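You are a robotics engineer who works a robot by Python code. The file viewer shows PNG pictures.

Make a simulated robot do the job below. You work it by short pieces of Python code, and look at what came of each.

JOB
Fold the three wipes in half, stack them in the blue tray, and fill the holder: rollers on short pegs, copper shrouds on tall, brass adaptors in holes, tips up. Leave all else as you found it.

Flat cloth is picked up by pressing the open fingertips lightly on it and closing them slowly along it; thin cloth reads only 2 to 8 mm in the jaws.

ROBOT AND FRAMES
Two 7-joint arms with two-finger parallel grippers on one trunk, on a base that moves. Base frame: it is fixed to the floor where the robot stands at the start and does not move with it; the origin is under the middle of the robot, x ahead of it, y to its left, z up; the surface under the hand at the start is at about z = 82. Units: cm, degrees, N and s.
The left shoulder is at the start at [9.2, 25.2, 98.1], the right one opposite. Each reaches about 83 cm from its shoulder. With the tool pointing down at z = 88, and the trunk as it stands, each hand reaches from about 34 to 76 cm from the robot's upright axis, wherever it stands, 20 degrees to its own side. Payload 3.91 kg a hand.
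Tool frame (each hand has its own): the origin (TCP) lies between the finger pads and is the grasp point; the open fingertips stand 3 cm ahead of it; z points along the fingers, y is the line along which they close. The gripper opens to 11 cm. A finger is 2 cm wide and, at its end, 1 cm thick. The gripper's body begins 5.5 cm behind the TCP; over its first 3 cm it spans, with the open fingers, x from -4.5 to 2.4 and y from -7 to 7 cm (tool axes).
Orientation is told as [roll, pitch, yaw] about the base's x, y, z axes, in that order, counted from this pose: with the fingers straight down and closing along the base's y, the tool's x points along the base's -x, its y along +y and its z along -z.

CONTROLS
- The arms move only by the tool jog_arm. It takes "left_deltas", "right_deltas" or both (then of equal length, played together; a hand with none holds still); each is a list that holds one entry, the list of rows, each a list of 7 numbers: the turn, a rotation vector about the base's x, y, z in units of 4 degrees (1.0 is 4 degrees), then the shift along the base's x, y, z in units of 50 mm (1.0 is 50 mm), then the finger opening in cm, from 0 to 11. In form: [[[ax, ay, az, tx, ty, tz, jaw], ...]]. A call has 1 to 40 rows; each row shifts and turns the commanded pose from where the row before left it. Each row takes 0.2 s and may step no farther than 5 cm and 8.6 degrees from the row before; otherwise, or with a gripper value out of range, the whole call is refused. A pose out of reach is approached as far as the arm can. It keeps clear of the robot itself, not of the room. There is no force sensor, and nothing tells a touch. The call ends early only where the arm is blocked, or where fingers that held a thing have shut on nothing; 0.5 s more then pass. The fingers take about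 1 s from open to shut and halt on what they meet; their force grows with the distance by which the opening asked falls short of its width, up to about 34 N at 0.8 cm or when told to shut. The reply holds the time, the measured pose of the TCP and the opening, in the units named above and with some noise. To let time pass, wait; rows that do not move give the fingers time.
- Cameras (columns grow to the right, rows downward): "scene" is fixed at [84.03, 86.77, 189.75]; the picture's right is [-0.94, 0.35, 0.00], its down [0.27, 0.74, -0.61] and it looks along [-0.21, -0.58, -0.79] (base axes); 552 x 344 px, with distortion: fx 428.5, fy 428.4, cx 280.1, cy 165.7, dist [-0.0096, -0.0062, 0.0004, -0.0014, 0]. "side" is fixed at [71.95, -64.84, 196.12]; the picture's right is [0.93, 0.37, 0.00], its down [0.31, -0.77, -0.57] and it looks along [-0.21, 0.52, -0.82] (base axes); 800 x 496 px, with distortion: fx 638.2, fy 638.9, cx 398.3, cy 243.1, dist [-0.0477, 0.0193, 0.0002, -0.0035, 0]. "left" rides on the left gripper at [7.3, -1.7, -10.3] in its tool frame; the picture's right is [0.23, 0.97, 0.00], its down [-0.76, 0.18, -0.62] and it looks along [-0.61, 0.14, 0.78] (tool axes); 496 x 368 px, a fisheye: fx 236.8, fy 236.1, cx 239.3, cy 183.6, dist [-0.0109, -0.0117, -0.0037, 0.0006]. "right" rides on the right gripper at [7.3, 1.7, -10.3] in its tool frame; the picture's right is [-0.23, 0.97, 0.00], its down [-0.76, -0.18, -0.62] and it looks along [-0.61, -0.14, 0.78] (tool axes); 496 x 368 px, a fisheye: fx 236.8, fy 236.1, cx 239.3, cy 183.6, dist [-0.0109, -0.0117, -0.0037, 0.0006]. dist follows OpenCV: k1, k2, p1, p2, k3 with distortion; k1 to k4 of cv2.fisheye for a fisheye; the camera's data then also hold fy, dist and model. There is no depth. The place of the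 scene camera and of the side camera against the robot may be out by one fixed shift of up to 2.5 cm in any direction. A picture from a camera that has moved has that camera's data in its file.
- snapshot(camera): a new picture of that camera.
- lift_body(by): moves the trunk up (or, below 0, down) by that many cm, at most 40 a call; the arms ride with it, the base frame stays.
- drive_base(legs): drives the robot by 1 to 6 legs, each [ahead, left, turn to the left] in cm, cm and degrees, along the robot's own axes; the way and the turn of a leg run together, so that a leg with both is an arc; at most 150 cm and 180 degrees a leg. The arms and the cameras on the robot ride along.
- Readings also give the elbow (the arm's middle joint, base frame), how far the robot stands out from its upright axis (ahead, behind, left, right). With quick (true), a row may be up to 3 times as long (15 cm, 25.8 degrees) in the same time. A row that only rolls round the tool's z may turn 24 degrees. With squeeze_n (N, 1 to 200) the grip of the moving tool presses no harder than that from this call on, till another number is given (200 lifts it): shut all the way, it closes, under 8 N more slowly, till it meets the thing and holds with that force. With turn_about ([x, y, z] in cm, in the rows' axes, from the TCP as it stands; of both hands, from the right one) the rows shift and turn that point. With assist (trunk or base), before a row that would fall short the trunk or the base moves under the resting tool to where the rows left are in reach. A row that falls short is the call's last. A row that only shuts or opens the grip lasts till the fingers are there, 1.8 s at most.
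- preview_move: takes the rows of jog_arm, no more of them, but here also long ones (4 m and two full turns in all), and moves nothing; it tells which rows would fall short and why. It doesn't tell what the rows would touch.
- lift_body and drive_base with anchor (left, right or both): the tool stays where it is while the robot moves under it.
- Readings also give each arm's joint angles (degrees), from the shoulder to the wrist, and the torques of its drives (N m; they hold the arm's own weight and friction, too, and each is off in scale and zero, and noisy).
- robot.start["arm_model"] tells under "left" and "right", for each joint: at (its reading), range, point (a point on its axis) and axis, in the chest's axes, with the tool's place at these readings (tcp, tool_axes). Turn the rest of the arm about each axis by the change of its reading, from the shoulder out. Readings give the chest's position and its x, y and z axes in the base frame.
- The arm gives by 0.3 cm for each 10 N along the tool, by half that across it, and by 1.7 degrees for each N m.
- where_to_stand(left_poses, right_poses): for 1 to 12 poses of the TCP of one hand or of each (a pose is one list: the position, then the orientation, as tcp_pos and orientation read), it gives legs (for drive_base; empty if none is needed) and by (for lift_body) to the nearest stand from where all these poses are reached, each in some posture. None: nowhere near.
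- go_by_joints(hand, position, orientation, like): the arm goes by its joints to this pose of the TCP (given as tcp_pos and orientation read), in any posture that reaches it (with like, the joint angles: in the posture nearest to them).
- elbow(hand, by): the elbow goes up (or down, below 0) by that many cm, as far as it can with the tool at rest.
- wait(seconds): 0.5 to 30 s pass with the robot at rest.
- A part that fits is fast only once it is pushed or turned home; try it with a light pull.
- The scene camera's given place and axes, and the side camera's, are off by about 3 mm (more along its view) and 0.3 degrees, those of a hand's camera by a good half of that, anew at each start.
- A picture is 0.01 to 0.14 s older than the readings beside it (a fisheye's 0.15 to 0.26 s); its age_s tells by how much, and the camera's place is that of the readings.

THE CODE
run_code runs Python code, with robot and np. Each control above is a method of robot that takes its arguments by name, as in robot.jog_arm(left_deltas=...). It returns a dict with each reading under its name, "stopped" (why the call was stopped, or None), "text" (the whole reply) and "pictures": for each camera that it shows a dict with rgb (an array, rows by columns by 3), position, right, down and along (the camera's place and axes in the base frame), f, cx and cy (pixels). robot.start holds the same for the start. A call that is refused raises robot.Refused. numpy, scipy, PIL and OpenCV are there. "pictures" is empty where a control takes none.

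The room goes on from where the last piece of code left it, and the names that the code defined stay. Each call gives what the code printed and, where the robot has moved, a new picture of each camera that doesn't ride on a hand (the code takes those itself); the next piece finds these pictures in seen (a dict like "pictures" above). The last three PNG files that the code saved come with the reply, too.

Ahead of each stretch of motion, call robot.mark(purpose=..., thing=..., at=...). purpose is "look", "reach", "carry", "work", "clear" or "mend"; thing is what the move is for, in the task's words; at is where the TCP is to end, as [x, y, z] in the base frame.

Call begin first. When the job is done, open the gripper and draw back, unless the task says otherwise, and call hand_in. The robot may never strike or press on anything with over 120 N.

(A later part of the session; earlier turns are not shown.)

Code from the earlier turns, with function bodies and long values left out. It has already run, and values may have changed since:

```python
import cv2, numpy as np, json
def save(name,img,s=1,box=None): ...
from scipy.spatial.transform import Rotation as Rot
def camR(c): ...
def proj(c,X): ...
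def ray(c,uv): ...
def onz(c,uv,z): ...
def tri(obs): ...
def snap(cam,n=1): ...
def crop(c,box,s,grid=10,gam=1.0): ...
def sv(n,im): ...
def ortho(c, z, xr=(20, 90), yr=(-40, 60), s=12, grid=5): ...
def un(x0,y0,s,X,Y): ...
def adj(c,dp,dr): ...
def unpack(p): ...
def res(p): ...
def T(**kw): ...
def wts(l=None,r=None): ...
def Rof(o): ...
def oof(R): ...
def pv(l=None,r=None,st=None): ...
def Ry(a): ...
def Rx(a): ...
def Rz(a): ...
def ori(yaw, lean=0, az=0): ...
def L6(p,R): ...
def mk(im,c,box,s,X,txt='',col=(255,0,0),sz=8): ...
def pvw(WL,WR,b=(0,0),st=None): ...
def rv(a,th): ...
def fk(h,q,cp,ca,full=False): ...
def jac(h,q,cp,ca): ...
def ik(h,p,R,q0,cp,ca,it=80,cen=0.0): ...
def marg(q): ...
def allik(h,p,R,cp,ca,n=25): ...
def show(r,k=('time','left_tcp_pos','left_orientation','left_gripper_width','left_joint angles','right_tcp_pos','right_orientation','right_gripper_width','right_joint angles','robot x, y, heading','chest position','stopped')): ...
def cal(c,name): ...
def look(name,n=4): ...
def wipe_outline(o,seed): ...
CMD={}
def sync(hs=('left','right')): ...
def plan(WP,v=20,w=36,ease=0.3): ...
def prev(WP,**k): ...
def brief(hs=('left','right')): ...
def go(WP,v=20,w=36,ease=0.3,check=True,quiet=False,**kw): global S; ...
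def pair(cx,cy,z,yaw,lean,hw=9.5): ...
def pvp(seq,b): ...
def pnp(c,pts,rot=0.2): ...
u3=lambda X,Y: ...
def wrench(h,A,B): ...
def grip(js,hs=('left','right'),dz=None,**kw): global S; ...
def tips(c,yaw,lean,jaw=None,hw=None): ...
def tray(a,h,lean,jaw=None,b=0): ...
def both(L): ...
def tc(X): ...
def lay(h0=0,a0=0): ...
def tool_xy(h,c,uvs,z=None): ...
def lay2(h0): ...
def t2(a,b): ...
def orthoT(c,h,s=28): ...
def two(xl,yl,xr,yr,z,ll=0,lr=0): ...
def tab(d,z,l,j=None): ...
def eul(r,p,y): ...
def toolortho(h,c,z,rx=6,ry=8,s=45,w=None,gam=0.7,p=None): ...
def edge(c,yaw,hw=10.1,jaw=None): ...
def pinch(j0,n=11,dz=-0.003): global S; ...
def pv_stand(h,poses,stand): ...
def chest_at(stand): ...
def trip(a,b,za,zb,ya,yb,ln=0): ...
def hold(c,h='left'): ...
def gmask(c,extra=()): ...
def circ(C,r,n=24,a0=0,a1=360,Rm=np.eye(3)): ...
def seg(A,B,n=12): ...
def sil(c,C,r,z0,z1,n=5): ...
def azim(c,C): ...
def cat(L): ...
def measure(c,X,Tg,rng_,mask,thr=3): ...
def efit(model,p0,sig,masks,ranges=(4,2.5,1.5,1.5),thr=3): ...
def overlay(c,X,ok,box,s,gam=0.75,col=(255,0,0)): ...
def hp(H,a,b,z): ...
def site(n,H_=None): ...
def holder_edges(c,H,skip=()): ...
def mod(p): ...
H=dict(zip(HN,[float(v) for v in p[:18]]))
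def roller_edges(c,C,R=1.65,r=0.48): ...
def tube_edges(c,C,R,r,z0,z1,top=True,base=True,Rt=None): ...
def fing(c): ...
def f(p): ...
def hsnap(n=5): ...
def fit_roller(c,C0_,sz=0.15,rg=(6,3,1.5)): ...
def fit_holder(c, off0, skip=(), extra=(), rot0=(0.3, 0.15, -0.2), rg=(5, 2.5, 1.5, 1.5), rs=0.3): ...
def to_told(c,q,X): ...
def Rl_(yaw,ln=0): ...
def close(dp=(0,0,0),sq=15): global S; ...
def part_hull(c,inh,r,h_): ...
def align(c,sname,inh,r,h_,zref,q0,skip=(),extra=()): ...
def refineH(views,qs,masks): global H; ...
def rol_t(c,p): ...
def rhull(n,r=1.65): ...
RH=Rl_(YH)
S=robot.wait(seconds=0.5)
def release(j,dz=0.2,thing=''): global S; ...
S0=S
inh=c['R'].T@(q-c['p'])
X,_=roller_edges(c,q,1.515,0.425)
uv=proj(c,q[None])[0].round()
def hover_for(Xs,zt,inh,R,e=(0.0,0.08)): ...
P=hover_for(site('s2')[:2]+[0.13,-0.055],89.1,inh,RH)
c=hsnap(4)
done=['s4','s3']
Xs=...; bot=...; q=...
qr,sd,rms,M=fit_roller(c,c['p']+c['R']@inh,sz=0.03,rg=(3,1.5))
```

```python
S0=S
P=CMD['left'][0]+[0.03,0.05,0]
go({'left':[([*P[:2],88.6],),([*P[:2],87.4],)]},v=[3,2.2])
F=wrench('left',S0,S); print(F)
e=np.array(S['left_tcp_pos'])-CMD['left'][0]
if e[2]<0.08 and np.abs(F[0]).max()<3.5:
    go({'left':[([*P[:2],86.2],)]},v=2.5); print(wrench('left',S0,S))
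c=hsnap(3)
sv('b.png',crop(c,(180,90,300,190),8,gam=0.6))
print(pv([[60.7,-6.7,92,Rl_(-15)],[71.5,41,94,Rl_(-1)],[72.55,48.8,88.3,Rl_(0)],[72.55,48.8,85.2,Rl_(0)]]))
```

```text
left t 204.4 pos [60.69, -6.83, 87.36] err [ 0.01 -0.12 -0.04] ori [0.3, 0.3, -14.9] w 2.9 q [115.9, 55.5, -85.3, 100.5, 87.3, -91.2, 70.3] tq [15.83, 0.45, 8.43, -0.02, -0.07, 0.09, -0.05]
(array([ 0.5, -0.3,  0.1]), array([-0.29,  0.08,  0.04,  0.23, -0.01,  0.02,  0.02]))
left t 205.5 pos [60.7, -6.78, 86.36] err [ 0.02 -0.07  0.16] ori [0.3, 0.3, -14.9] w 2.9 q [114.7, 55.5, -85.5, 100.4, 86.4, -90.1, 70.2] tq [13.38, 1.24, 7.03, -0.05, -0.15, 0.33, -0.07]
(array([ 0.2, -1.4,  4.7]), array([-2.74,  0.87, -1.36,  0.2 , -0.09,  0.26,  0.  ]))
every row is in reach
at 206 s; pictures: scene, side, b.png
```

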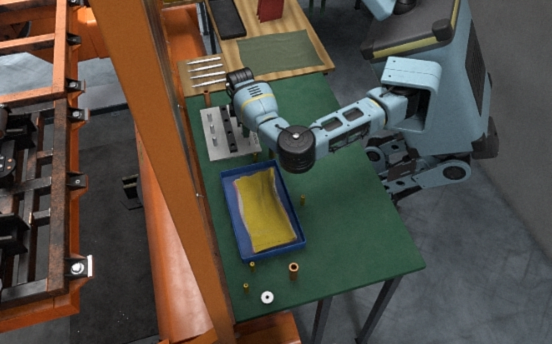

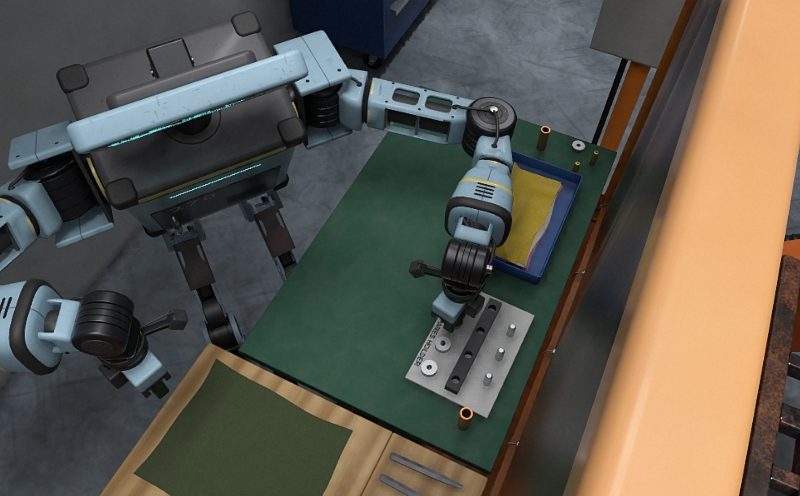

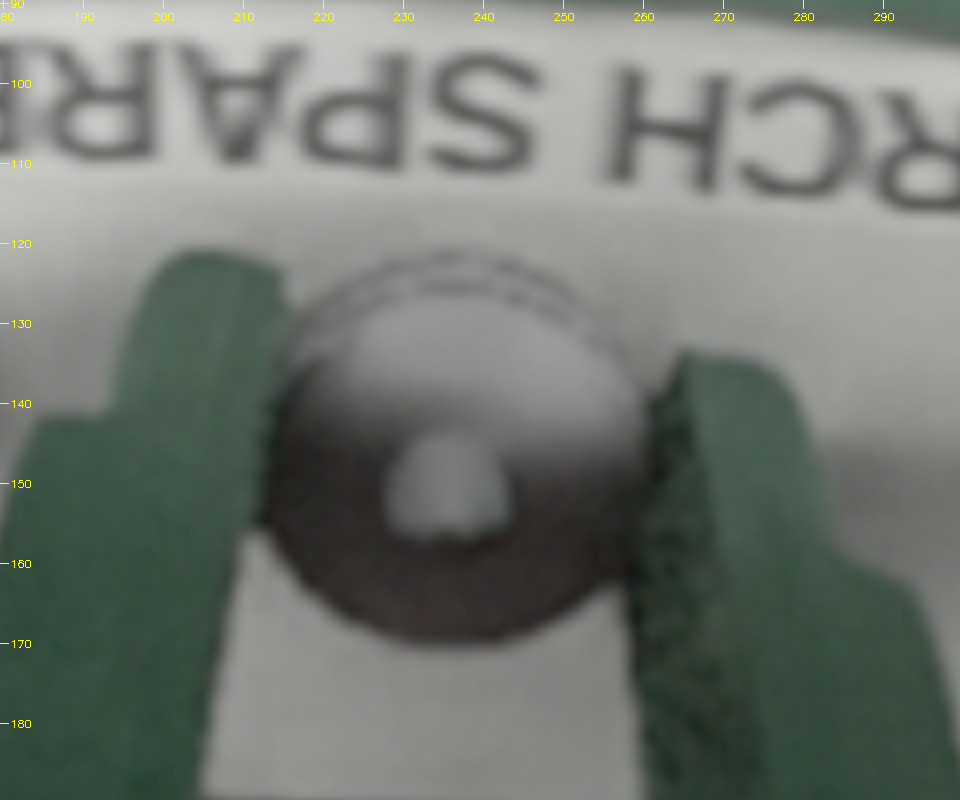

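```python
release(4.0,0.2,'third roller on short peg'); done.append('s2')
robot.mark(purpose='reach',thing='fourth roller',at=[72.55,48.75,85.25])
go({'left':[([60.75,-6.6,90.5],Rl_(-15),4.0),([62.6,2.5,94.3],Rl_(-13),4.1),([71.2,40.5,94.2],Rl_(-1),4.2),([72.45,48.55,91.5],Rl_(0),4.2),([72.5,48.85,88.3],Rl_(0),4.2)]},v=[14,24,28,20,8])
c=hsnap(4)
q,sd,rms,M=fit_roller(c,[72.55,48.75,83.3],sz=0.05)
print(q.round(2),sd.round(2),rms)
X,_=roller_edges(c,q,1.515,0.425)
uv=proj(c,q[None])[0].round()
sv('a.png',crop(c,(0,0,496,368),2,grid=50))
sv('b.png',overlay(c,X,M[0][2],(uv[0]-50,uv[1]-40,uv[0]+50,uv[1]+40),8))
```

```text
left t 206.0 pos [60.71, -6.79, 86.32] err [ 0.03 -0.08 -0.08] ori [0.3, 0.3, -14.9] w 4.0 q [114.7, 55.5, -85.5, 100.4, 86.3, -90.1, 70.3] tq [15.77, 1.67, 8.4, 0.28, -0.02, 0.0, -0.05]
left t 210.7 pos [72.54, 48.74, 88.23] err [ 0.04 -0.11 -0.07] ori [0.5, 0.1, 0.0] w 4.3 q [117.8, 99.7, -88.8, 57.7, 91.1, -88.6, -1.6] tq [2.94, 2.1, 6.9, -0.37, -0.08, -0.02, -0.05]
[72.47 48.82 83.28] [0.02 0.01 0.04] [(44, 0.13)]
at 211 s; pictures: scene, side, a.png, b.png
```

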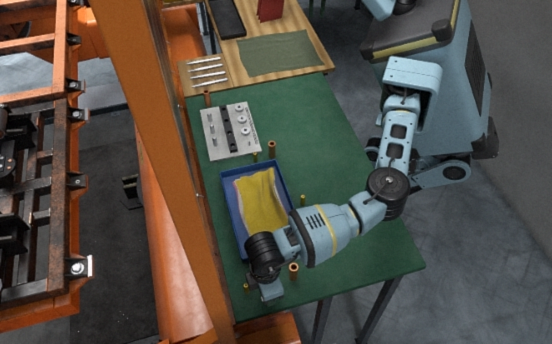

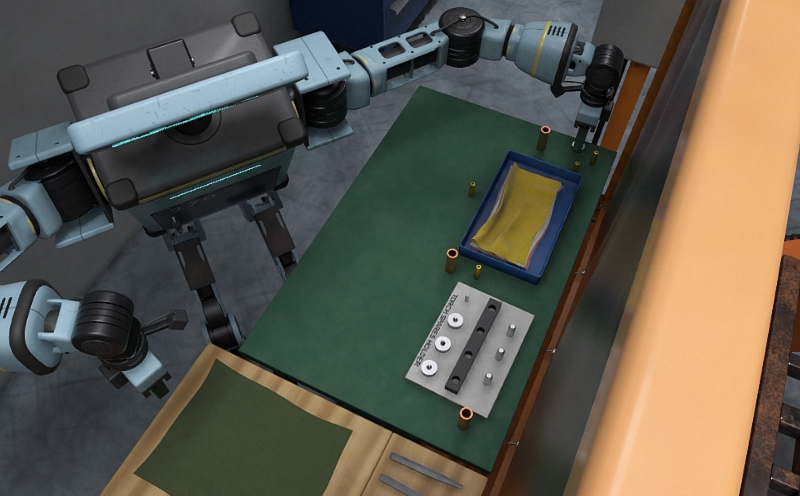

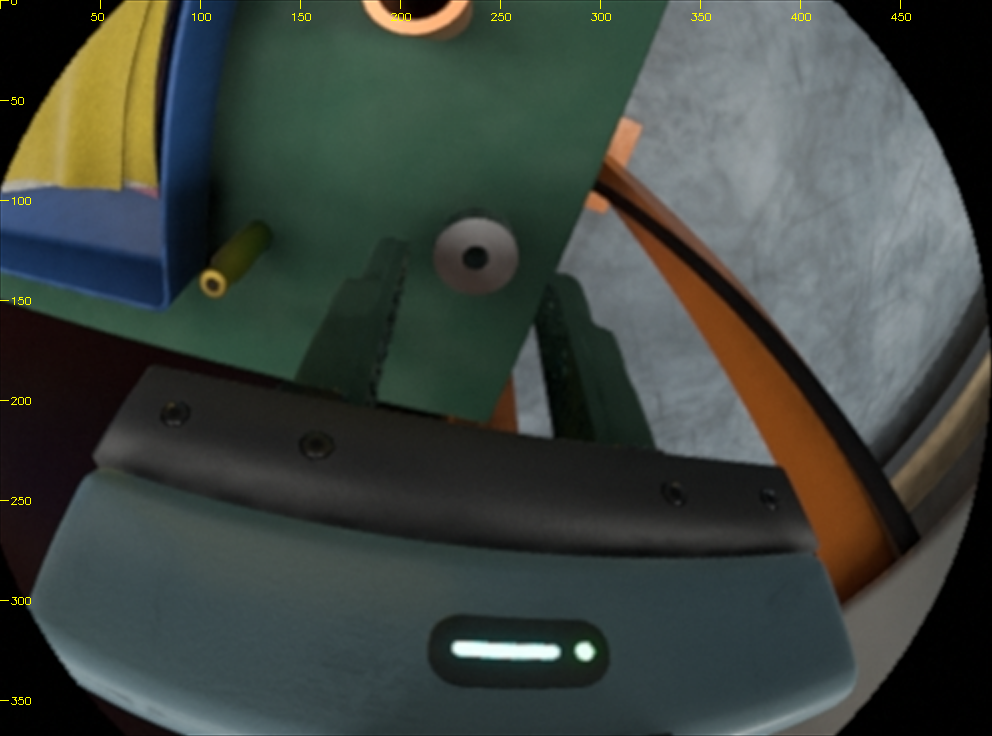

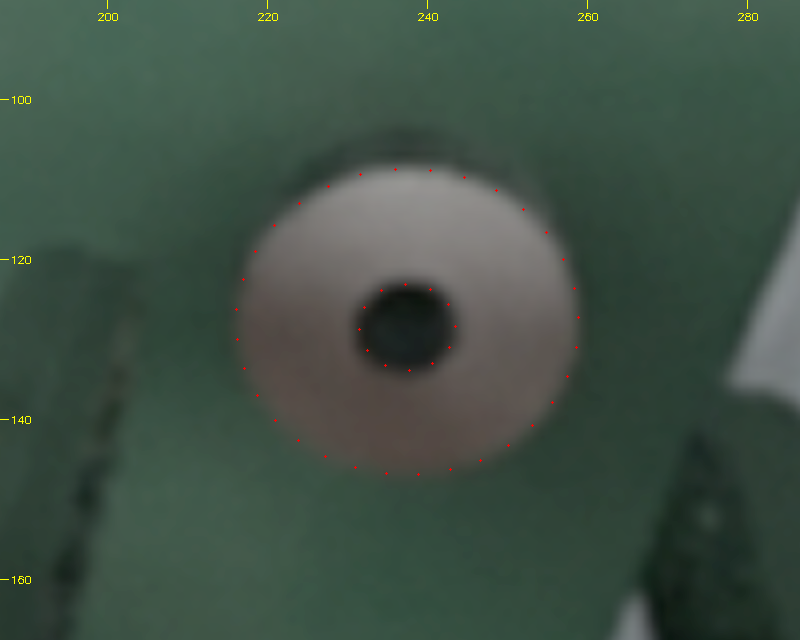

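```python
c_ro3h=c;S0=S
go({'left':[([72.46,48.93,85.3],None,4.3)]},v=5.5)
print(wrench('left',S0,S))
if S['left_tcp_pos'][2]<85.55:
    close(np.zeros(3),15)
c=hsnap(4)
q,sd,rms,M=fit_roller(c,[72.47,48.82,83.33],sz=0.05)
inh=c['R'].T@(q-c['p'])
print(q.round(2),sd.round(2),rms,'inh',inh.round(2))
X,_=roller_edges(c,q,1.515,0.425)
uv=proj(c,q[None])[0].round()
sv('b.png',overlay(c,X,M[0][2],(uv[0]-50,uv[1]-40,uv[0]+50,uv[1]+40),8))
```

```text
left t 212.4 pos [72.52, 48.81, 85.27] err [ 0.06 -0.12 -0.03] ori [0.5, 0.1, -0.1] w 4.3 q [115.7, 99.3, -93.6, 57.2, 95.2, -83.0, -2.1] tq [3.02, 2.82, 6.64, -1.2, -0.04, -0.01, -0.07]
(array([-0.3, -1.6, -0.2]), array([ 0.08,  0.72, -0.26, -0.83,  0.04,  0.01, -0.02]))
left t 213.6 pos [72.53, 48.87, 85.29] err [ 0.07 -0.06 -0.01] ori [0.5, 0.1, -0.1] w 2.9 q [115.7, 99.3, -93.6, 56.9, 95.2, -83.0, -2.3] tq [2.84, 2.11, 6.59, -1.35, -0.06, -0.04, -0.09]
[72.5  48.92 83.32] [0.02 0.01 0.04] [(27, 0.36)] inh [0.03 0.03 1.97]
at 214 s; pictures: scene, side, b.png
```

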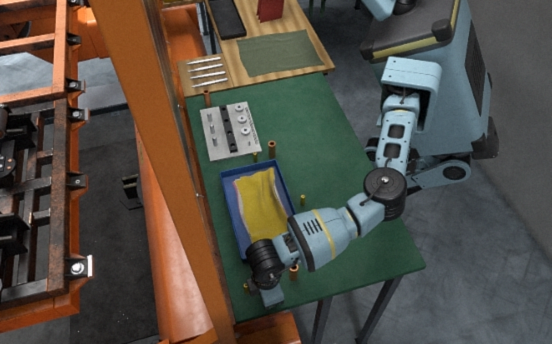

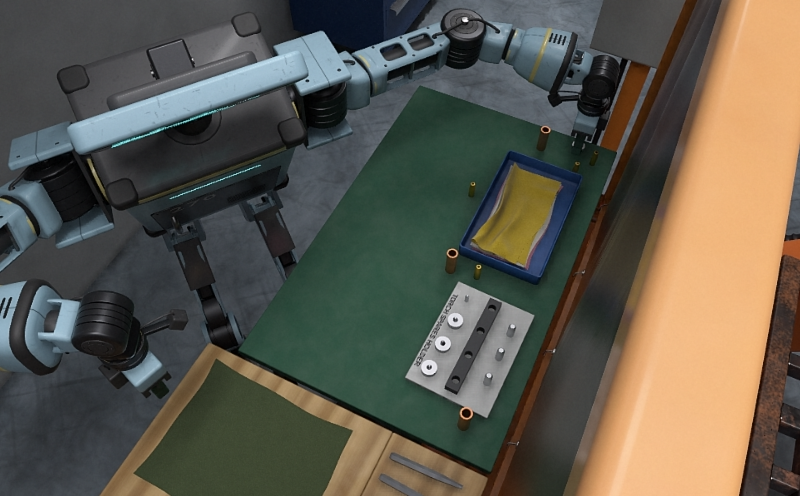

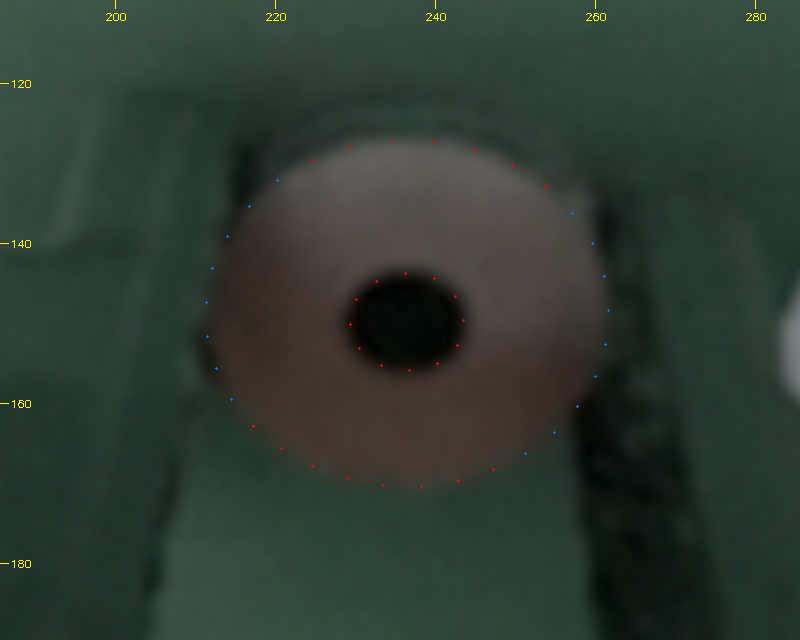

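```python
inh[1]=-0.01
P=hover_for(site('s1')[:2]+[0.15,-0.05],89.1,inh,RH,e=(-0.01,0.11)); print(P)
robot.mark(purpose='carry',thing='fourth roller onto short peg',at=[*P[:2],86.4])
go({'left':[([72.45,48.8,90],),([71,40,93.5],Rl_(-1)),([63,7.5,93.6],Rl_(-13)),(P+[0.03,0.3,2.0],RH),(P,RH)]},v=[12,22,26,18,5])
c=hsnap(4)
q,sd,rms,M,Xs,bot=align(c,'s1',inh,1.5,1.2,84.9,np.array([0.04,0.03,-0.15,.22,.7,-.25]),skip=done,extra=[rhull(n) for n in done])
print(q.round(2),sd.round(2),rms,Xs.round(2),bot.round(2))
qr,sd,rms,M=fit_roller(c,c['p']+c['R']@inh,sz=0.03,rg=(3,1.5)); print((c['R'].T@(qr-c['p'])).round(2),rms)
sv('a.png',crop(c,(50,20,400,240),3,grid=50))
```

```text
[61.31 -1.16 89.1 ]
left t 217.9 pos [61.24, -1.18, 89.06] err [-0.07 -0.02 -0.04] ori [0.5, 0.2, -15.0] w 2.9 q [118.3, 64.7, -85.8, 106.2, 89.2, -92.4, 66.9] tq [14.08, 0.29, 8.54, -0.58, -0.05, 0.04, -0.12]
[ 0.03  0.05 -0.09  0.06  0.71 -0.26] [0.04 0.04 0.04 0.1  0.16 0.06] [(87, 0.11)] [61.28 -1.25 85.07] [61.21 -1.16 85.89]
[ 0.03 -0.02  1.98] [(19, 0.17)]
at 218 s; pictures: scene, side, a.png
```

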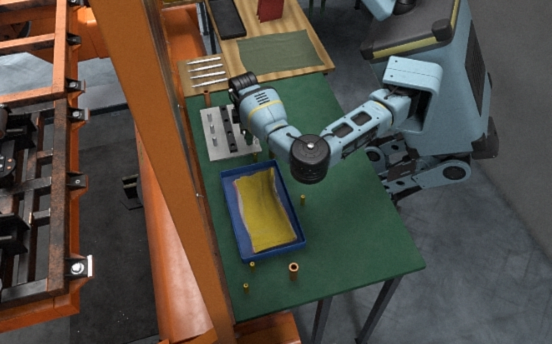

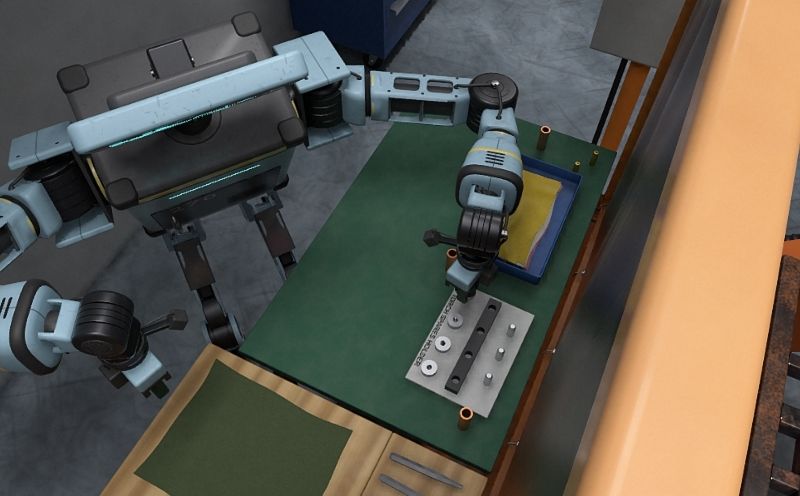

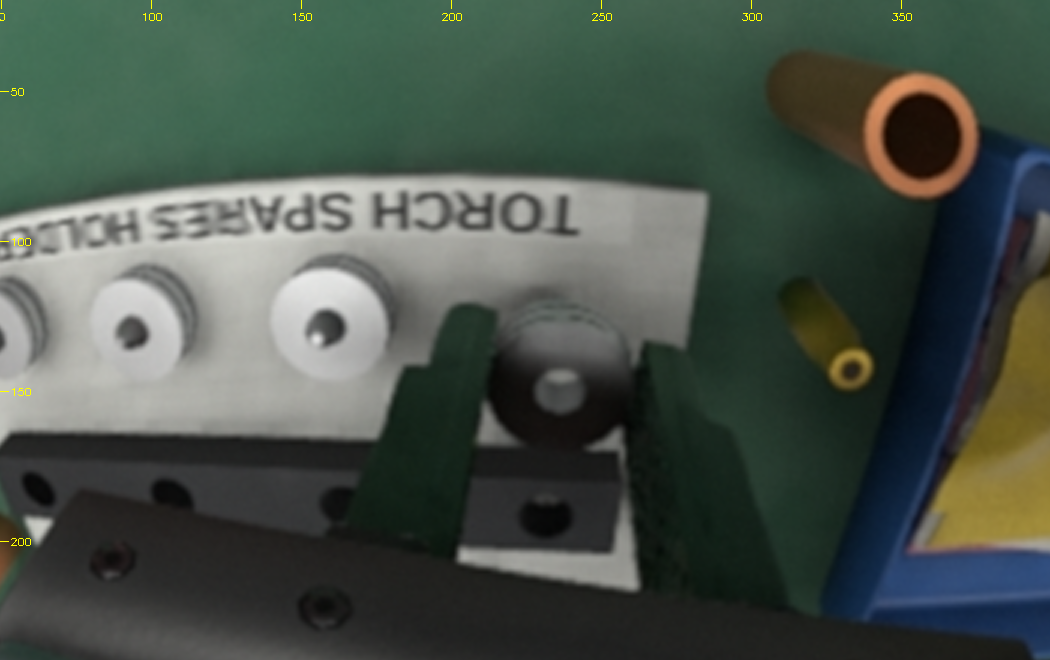

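```python
c_s1h=c;q_s1h=q;S0=S
P=CMD['left'][0]+[0.06,-0.08,0]
go({'left':[([*P[:2],88.6],),([*P[:2],87.4],)]},v=[3,2.2])
F=wrench('left',S0,S); print(F)
e=np.array(S['left_tcp_pos'])-CMD['left'][0]
if e[2]<0.08 and np.abs(F[0]).max()<3.5:
    go({'left':[([*P[:2],86.2],)]},v=2.5); print(wrench('left',S0,S))
c=hsnap(3)
sv('b.png',crop(c,(180,90,300,190),8,gam=0.6))
sv('a.png',crop(c_s1h,(290,20,400,170),7,gam=0.6))
```

```text
left t 219.4 pos [61.34, -1.26, 87.39] err [-0.03 -0.02 -0.01] ori [0.5, 0.2, -15.0] w 2.9 q [116.4, 64.6, -86.3, 105.9, 87.8, -90.5, 66.7] tq [13.93, 0.82, 8.24, -0.24, -0.1, 0.11, -0.07]
(array([ 0.7, -1.2, -0.1]), array([-0.15,  0.53, -0.3 ,  0.34, -0.05,  0.07,  0.05]))
left t 220.3 pos [61.33, -1.27, 86.37] err [-0.04 -0.03  0.17] ori [0.5, 0.2, -15.0] w 2.9 q [115.2, 64.5, -86.6, 105.7, 86.9, -89.3, 66.6] tq [11.81, 0.37, 7.21, -0.32, -0.09, 0.32, -0.08]
(array([ 0.4, -0. ,  4.7]), array([-2.27,  0.08, -1.33,  0.26, -0.04,  0.28,  0.04]))
at 220 s; pictures: scene, side, b.png, a.png
```

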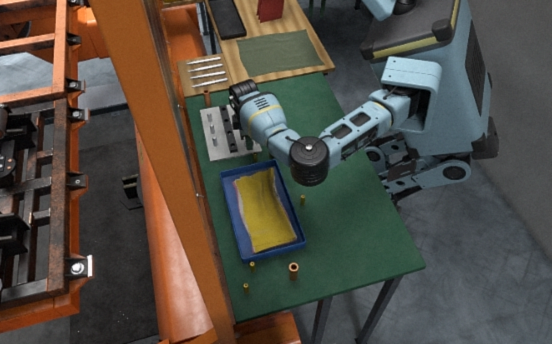

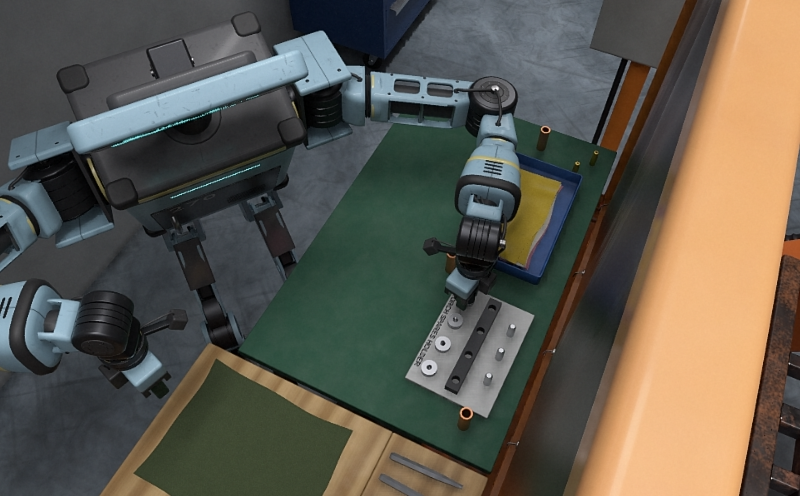

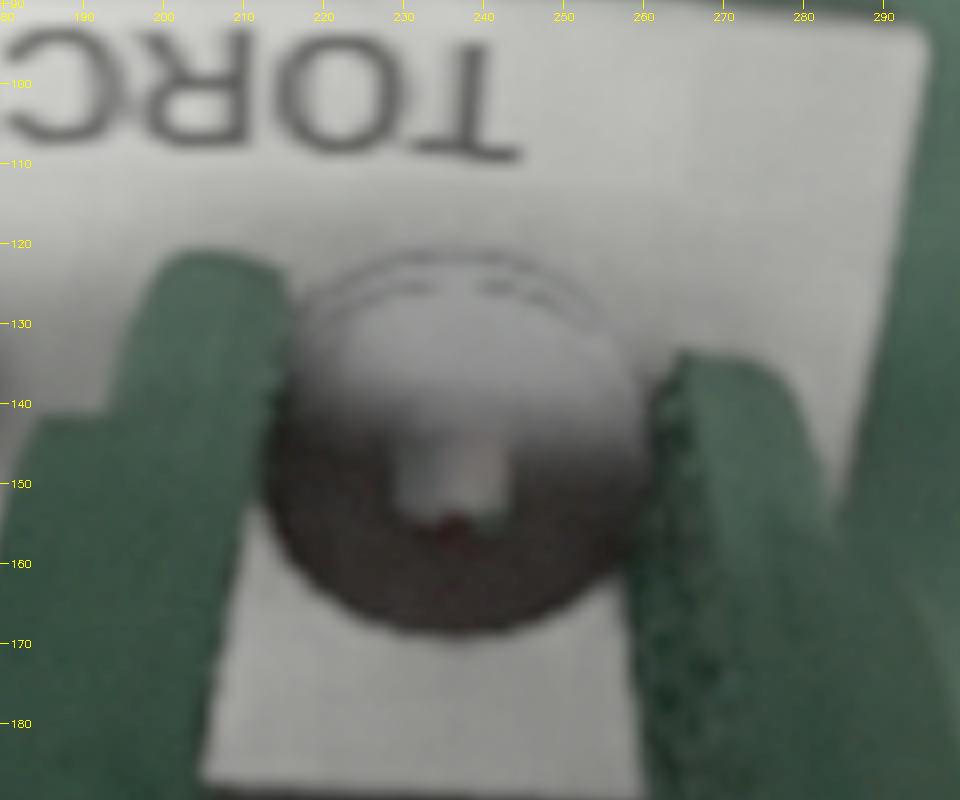

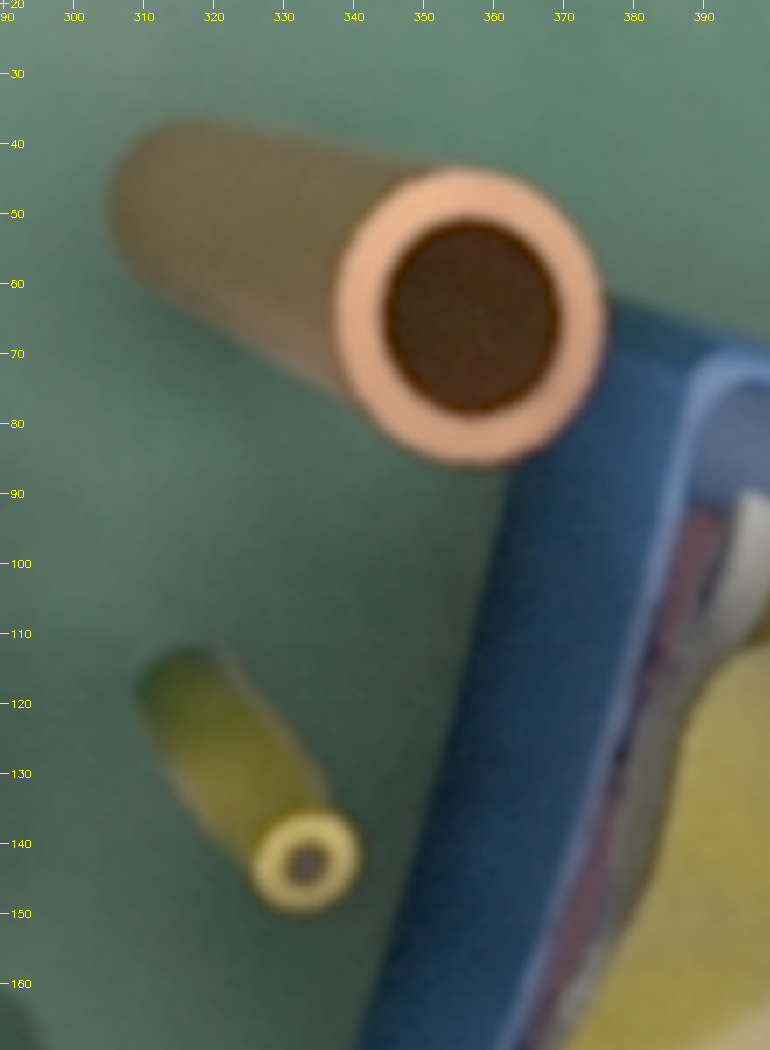

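```python
def tube_edges(c,T,B,R,r=None,Rb=None,z0=0.15,z1=0.9,ns=8):
    T=np.array(T,float);B=np.array(B,float);Rb=Rb or R
    ax=(T-B)/np.linalg.norm(T-B); Rm=Rot.align_vectors([ax],[[0,0,1]])[0].as_matrix()
    L=[circ(T,R,24,Rm=Rm)]
    if r: L.append(circ(T,r,16,Rm=Rm))
    d=Rm.T@(c['position']-B); D=np.hypot(d[0],d[1]); a=np.arctan2(d[1],d[0]); b=np.arccos(min(Rb/D,1))
    L.append(circ(B,Rb,12,np.degrees(a-b)+8,np.degrees(a+b)-8,Rm=Rm))
    for s in(1,-1):
        o=Rm@(Rb*np.array([np.cos(a+s*b),np.sin(a+s*b),0]))
        L.append(seg(B+(T-B)*z0*0+o,B+(T-B)*z1+o,ns))
    return cat(L)
cc=adj(c_s1h,q_s1h[:3],q_s1h[3:])
p,sd,rms,M=efit(lambda p:[(cc,*tube_edges(cc,[p[0],p[1],p[2]],[p[0],p[1],82.0],p[3],p[4],z1=0.6))],[55.51,5.07,88.15,1.12,0.78],[.3,.3,.3,.1,.1],[gmask(c_s1h)])
print(p.round(2),sd.round(2),rms); pS=p
X,_=tube_edges(cc,[p[0],p[1],p[2]],[p[0],p[1],82.0],p[3],p[4],z1=0.6)
p2,sd,rms,M2=efit(lambda p:[(cc,*tube_edges(cc,[p[0],p[1],p[2]],[p[0],p[1],82.0],p[3],p[4],Rb=p[5],z1=0.6))],[61.22,5.24,86.18,0.5,0.22,0.62],[.3,.3,.3,.1,.1,.1],[gmask(c_s1h)])
print(p2.round(2),sd.round(2),rms); pA=p2;p=p2
X2,_=tube_edges(cc,[p[0],p[1],p[2]],[p[0],p[1],82.0],p[3],p[4],Rb=p[5],z1=0.6)
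sv('a.png',overlay(cc,np.vstack([X,X2]),np.r_[M[0][2],M2[0][2]],(290,20,400,170),7,gam=0.6))
print(to_told(c_s1h,q_s1h,[*pS[:2],87]).round(2))
```

```text
[55.54  5.07 88.21  1.1   0.77] [0.   0.01 0.03 0.01 0.01] [(68, 0.13)]
[61.23  5.33 86.02  0.51  0.24  0.69] [0.01 0.01 0.03 0.01 0.01 0.01] [(67, 0.12)]
[55.63  5.01 87.1 ]
at 220 s; pictures: a.png
```

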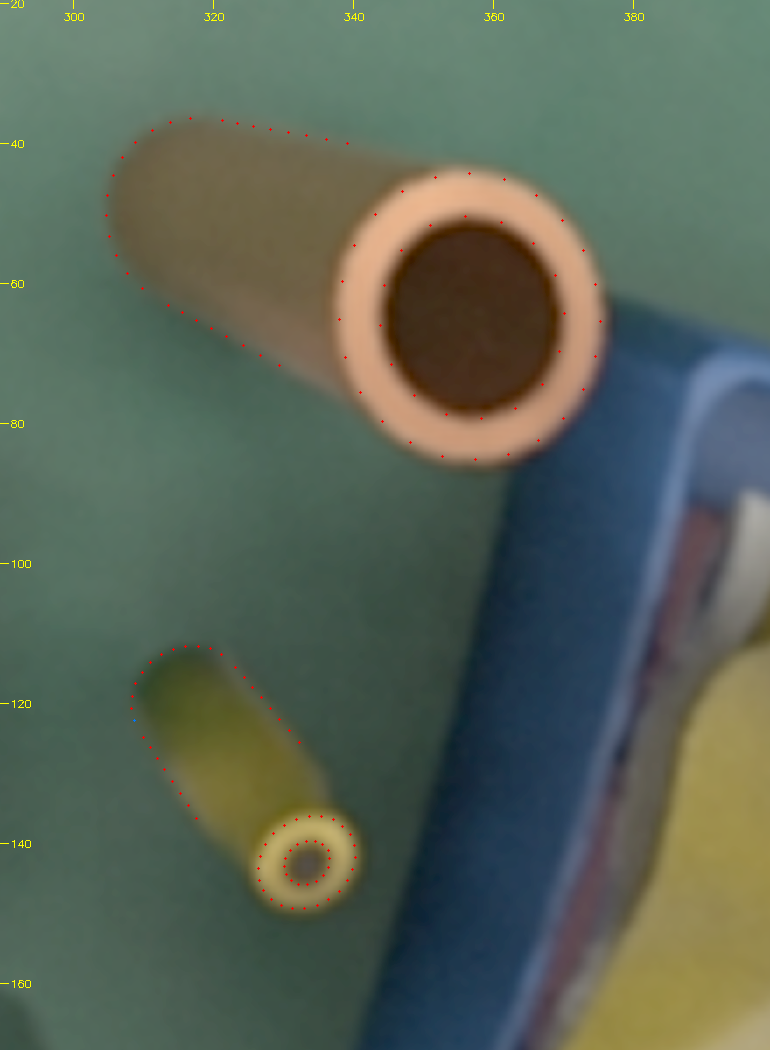

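```python
release(4.0,0.2,'fourth roller on short peg'); done.append('s1')
robot.mark(purpose='reach',thing='copper shroud',at=[55.65,5.05,88.4])
go({'left':[([61.2,-1.15,90.5],RH,4.0),([58.6,1.8,93.6],RH,4.0),([55.8,4.9,92.4],RH,4.0),([55.68,5.05,88.45],RH,4.0)]},v=[13,14,12,7])
c=hsnap(4)
def fit_tube(c,T0,h_,R,r,Rb=None,sz=0.05,sxy=0.5,tilt=0.02,z1=0.5,rg=(6,3,1.5,1.5),extra=()):
    # params: top xyz, bottom offset xy (told frame)
    m=lambda p:[(c,*tube_edges(c,p[:3],[p[0]+p[3],p[1]+p[4],p[2]-h_],R,r,Rb=Rb,z1=z1))]
    p,sd,rms,M=efit(m,[*T0,0,0],[sxy,sxy,sz,tilt,tilt],[gmask(c,extra)],rg)
    return p,sd,rms,M,m(p)[0][1]
p,sd,rms,M,X=fit_tube(c,[55.63,5.01,88.35],6.2,1.10,0.77,sz=0.2,tilt=0.05)
print(p.round(2),sd.round(2),rms)
sv('b.png',overlay(c,X,M[0][2],(180,100,300,230),7,gam=0.6))
```

```text
left t 220.9 pos [61.33, -1.29, 86.34] err [-0.04 -0.05 -0.06] ori [0.5, 0.2, -15.0] w 4.0 q [115.2, 64.5, -86.5, 105.8, 86.9, -89.3, 66.7] tq [14.62, 1.79, 8.35, 0.12, 0.04, -0.03, -0.08]
left t 223.3 pos [55.65, 5.04, 88.4] err [-0.03 -0.01 -0.05] ori [0.5, 0.2, -15.0] w 4.0 q [116.9, 77.6, -86.1, 123.5, 89.1, -90.8, 71.3] tq [10.27, 1.27, 7.66, -0.05, -0.01, 0.0, -0.05]
[55.72  5.05 88.13  0.02 -0.01] [0.02 0.01 0.04 0.02 0.01] [(59, 0.24)]
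at 223 s; pictures: scene, side, b.png
```

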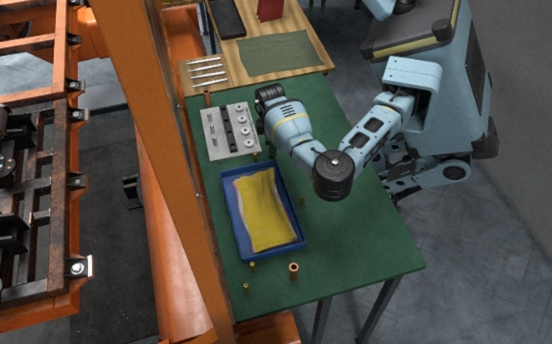

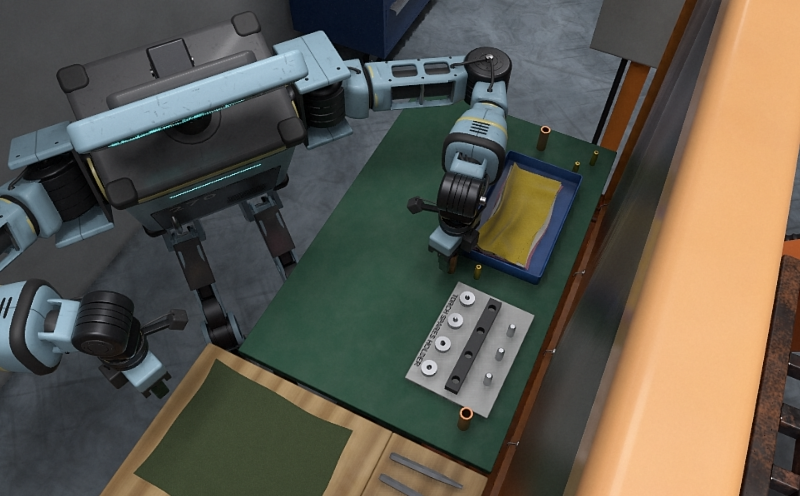

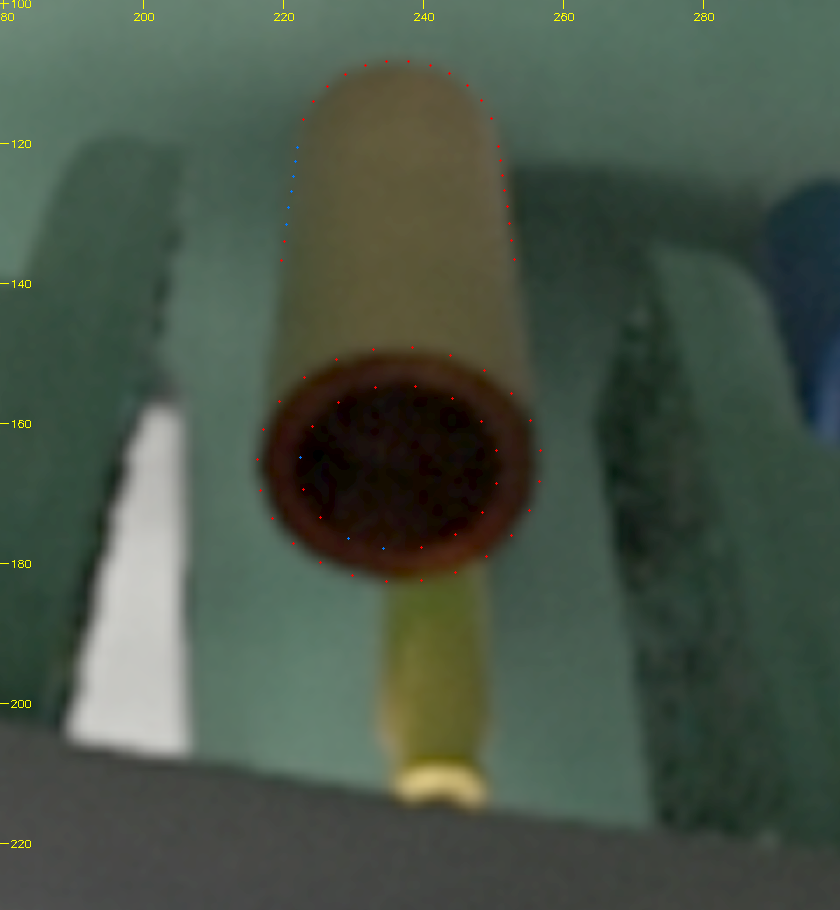

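```python
c_pre=c
close(np.zeros(3),15)
c=hsnap(5)
def rh_all(): return [rhull(n) for n in done if n[0]=='s']+[thull(n) for n in done if n[0]!='s']
def thull(n):
    C=site(n); r,h_=(1.3,6.4) if n[0]=='t' else (0.9,2.9)
    return np.vstack([circ(C,r,16)[0],circ(C+[0,0,h_],r,16)[0]])
q,sd,rms,M=fit_holder(c,[0.03,0.05,-0.1],skip=done,extra=rh_all(),rot0=(0.1,0.7,-0.25),rs=0.15)
print(q.round(2),sd.round(2),rms); qG=q
cc=adj(c,q[:3],q[3:])
for sz in(0.02,0.3):
    p,sd,rms,M,X=fit_tube(cc,[55.54,5.07,88.2],6.2,1.10,0.77,sz=sz,tilt=0.03)
    print(p.round(2),sd.round(2),rms)
    B=to_told(c,q,[p[0]+p[3],p[1]+p[4],p[2]-6.2]);T=to_told(c,q,p[:3])
    print('inh top',(c['R'].T@(T-c['p'])).round(2),'bot',(c['R'].T@(B-c['p'])).round(2))
sv('b.png',overlay(cc,X,M[0][2],(180,100,300,230),7,gam=0.6))
sv('a.png',crop(c,(0,0,496,368),2,grid=50))
```

```text
left t 224.6 pos [55.62, 5.01, 88.46] err [-0.06 -0.04  0.01] ori [0.4, 0.2, -15.0] w 2.17 q [116.9, 77.6, -86.0, 123.5, 89.2, -90.8, 71.3] tq [10.01, 1.46, 7.53, -0.31, -0.01, 0.01, -0.09]
[ 0.13 -0.16 -0.34  0.09  0.73 -0.24] [0.06 0.17 0.12 0.13 0.14 0.1 ] [(32, 0.11)]
[55.5   4.87 88.18  0.05  0.02] [0.02 0.02 0.02 0.02 0.02] [(32, 0.13)]
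inh top [ 0.13 -0.01 -0.15] bot [-0.02 -0.    6.05]
[55.67  4.89 87.91 -0.02  0.01] [0.04 0.02 0.06 0.02 0.02] [(32, 0.19)]
inh top [-0.04  0.06  0.12] bot [-0.12  0.03  6.32]
at 225 s; pictures: scene, side, b.png, a.png
```

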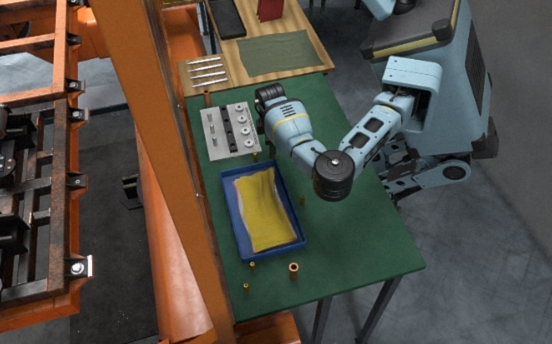

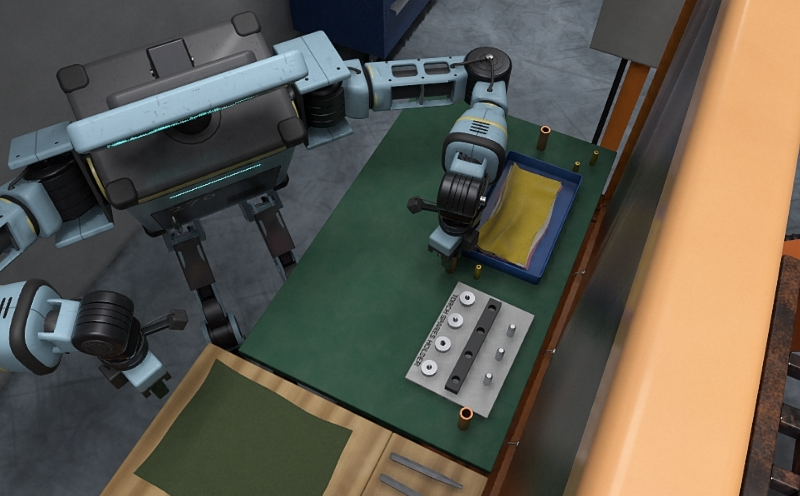

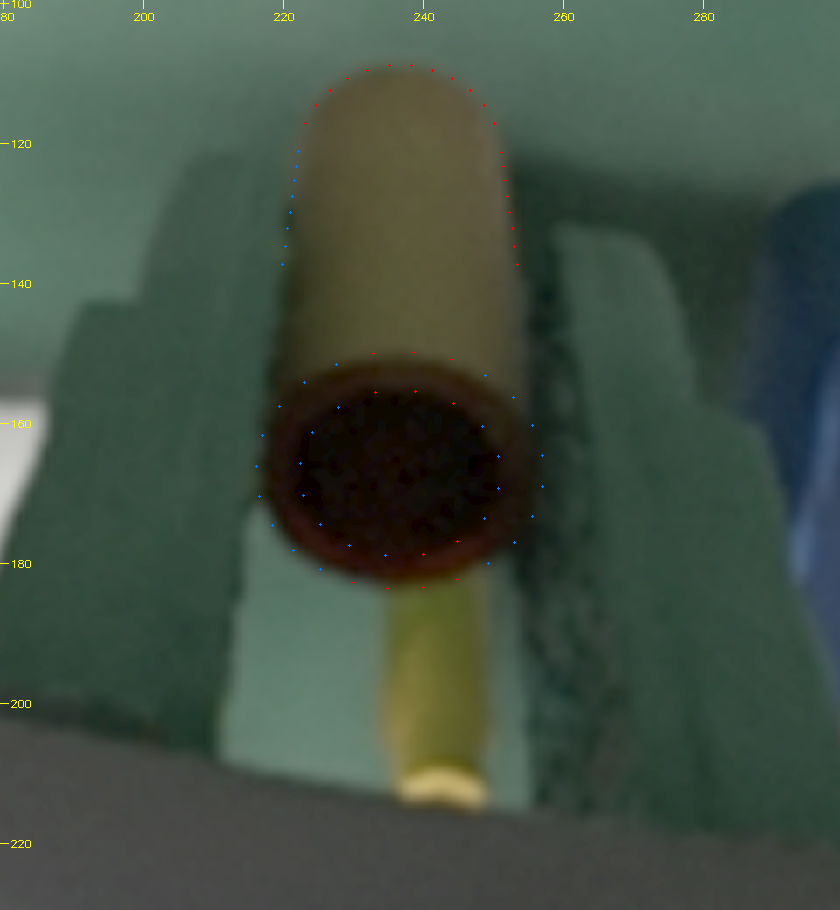

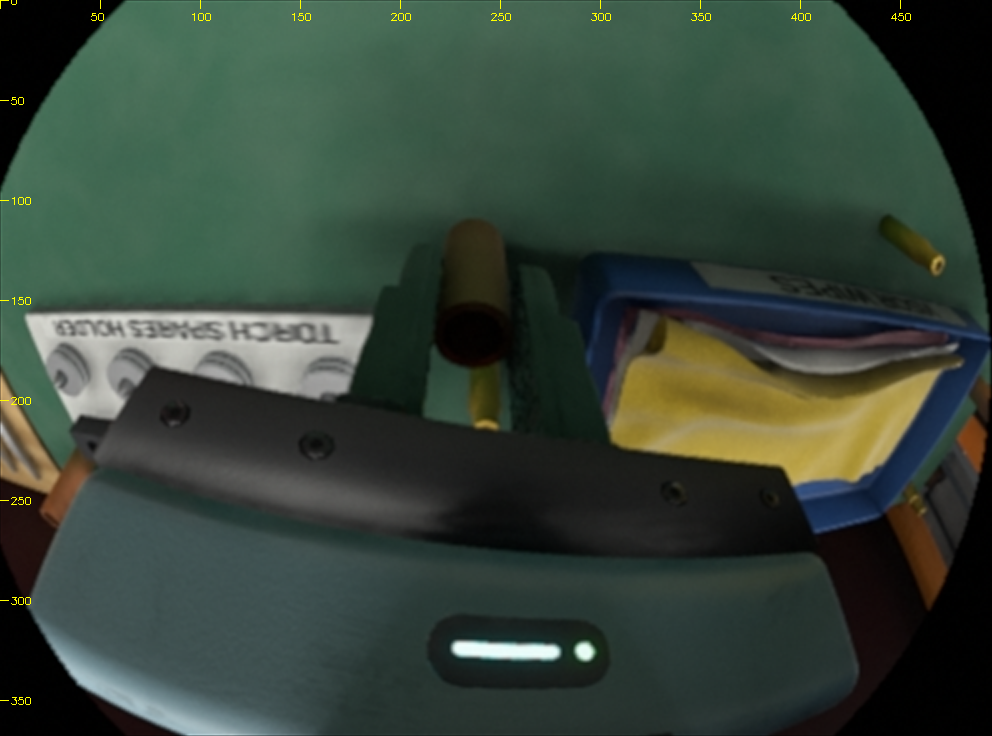

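```python
inb=np.array([-0.06,0.01,6.17]); cGs=c
P=hover_for(site('t2')[:2]+[0.13,-0.05],93.5,inb,RH,e=(0.0,0.08)); print(P)
robot.mark(purpose='carry',thing='copper shroud onto tall peg',at=[*P[:2],89.3])
go({'left':[([55.8,4.85,93],),([59.5,1,95.8],),(P+[-0.6,0.7,1.9],RH),(P,RH)]},v=[12,16,16,5])
c=hsnap(5)
def align2(c,sname,inb,r,L,zref,q0,rs=0.3):
    B=c['p']+c['R']@inb; T=c['p']+c['R']@(inb-[0,0,L])
    hull=np.vstack([circ(B,r+0.15,16)[0],circ(T,r+0.15,16)[0]])
    q,sd,rms,M=fit_holder(c,q0[:3],done,[hull,*rh_all()],rot0=q0[3:],rg=(4,2.5,1.5,1.5),rs=rs)
    Xs=to_told(c,q,[*site(sname)[:2],zref])
    print('q',q.round(2),sd.round(2),rms,'site',Xs.round(2),'bottom',B.round(2),'d',(Xs-B).round(2))
    return q,M,Xs,B
q,M,Xs,B=align2(c,'t2',inb,1.1,6.2,86.33,np.array([0.04,0.03,-0.15,.2,.7,-.25]))
cc=adj(c,q[:3],q[3:]); X,_=holder_edges(cc,H,done)
sv('a.png',overlay(cc,X,M[0][2],(80,0,400,240),3,gam=0.7))
sv('b.png',crop(c,(180,70,300,200),7,gam=0.6))
```

```text
[ 70.86 -10.67  93.5 ]
left t 227.5 pos [70.84, -10.7, 93.48] err [-0.02 -0.03 -0.02] ori [0.5, 0.0, -15.0] w 2.17 q [123.1, 42.5, -84.0, 68.3, 88.2, -97.5, 51.2] tq [20.51, -0.35, 7.95, 0.04, 0.0, 0.01, -0.03]
q [-0.14 -0.03  0.01  0.11  0.13 -0.22] [0.04 0.03 0.01 0.07 0.1  0.04] [(191, 0.25)] site [ 70.98 -10.65  86.34] bottom [ 70.91 -10.65  87.31] d [ 0.06  0.   -0.97]
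at 228 s; pictures: scene, side, a.png, b.png
```

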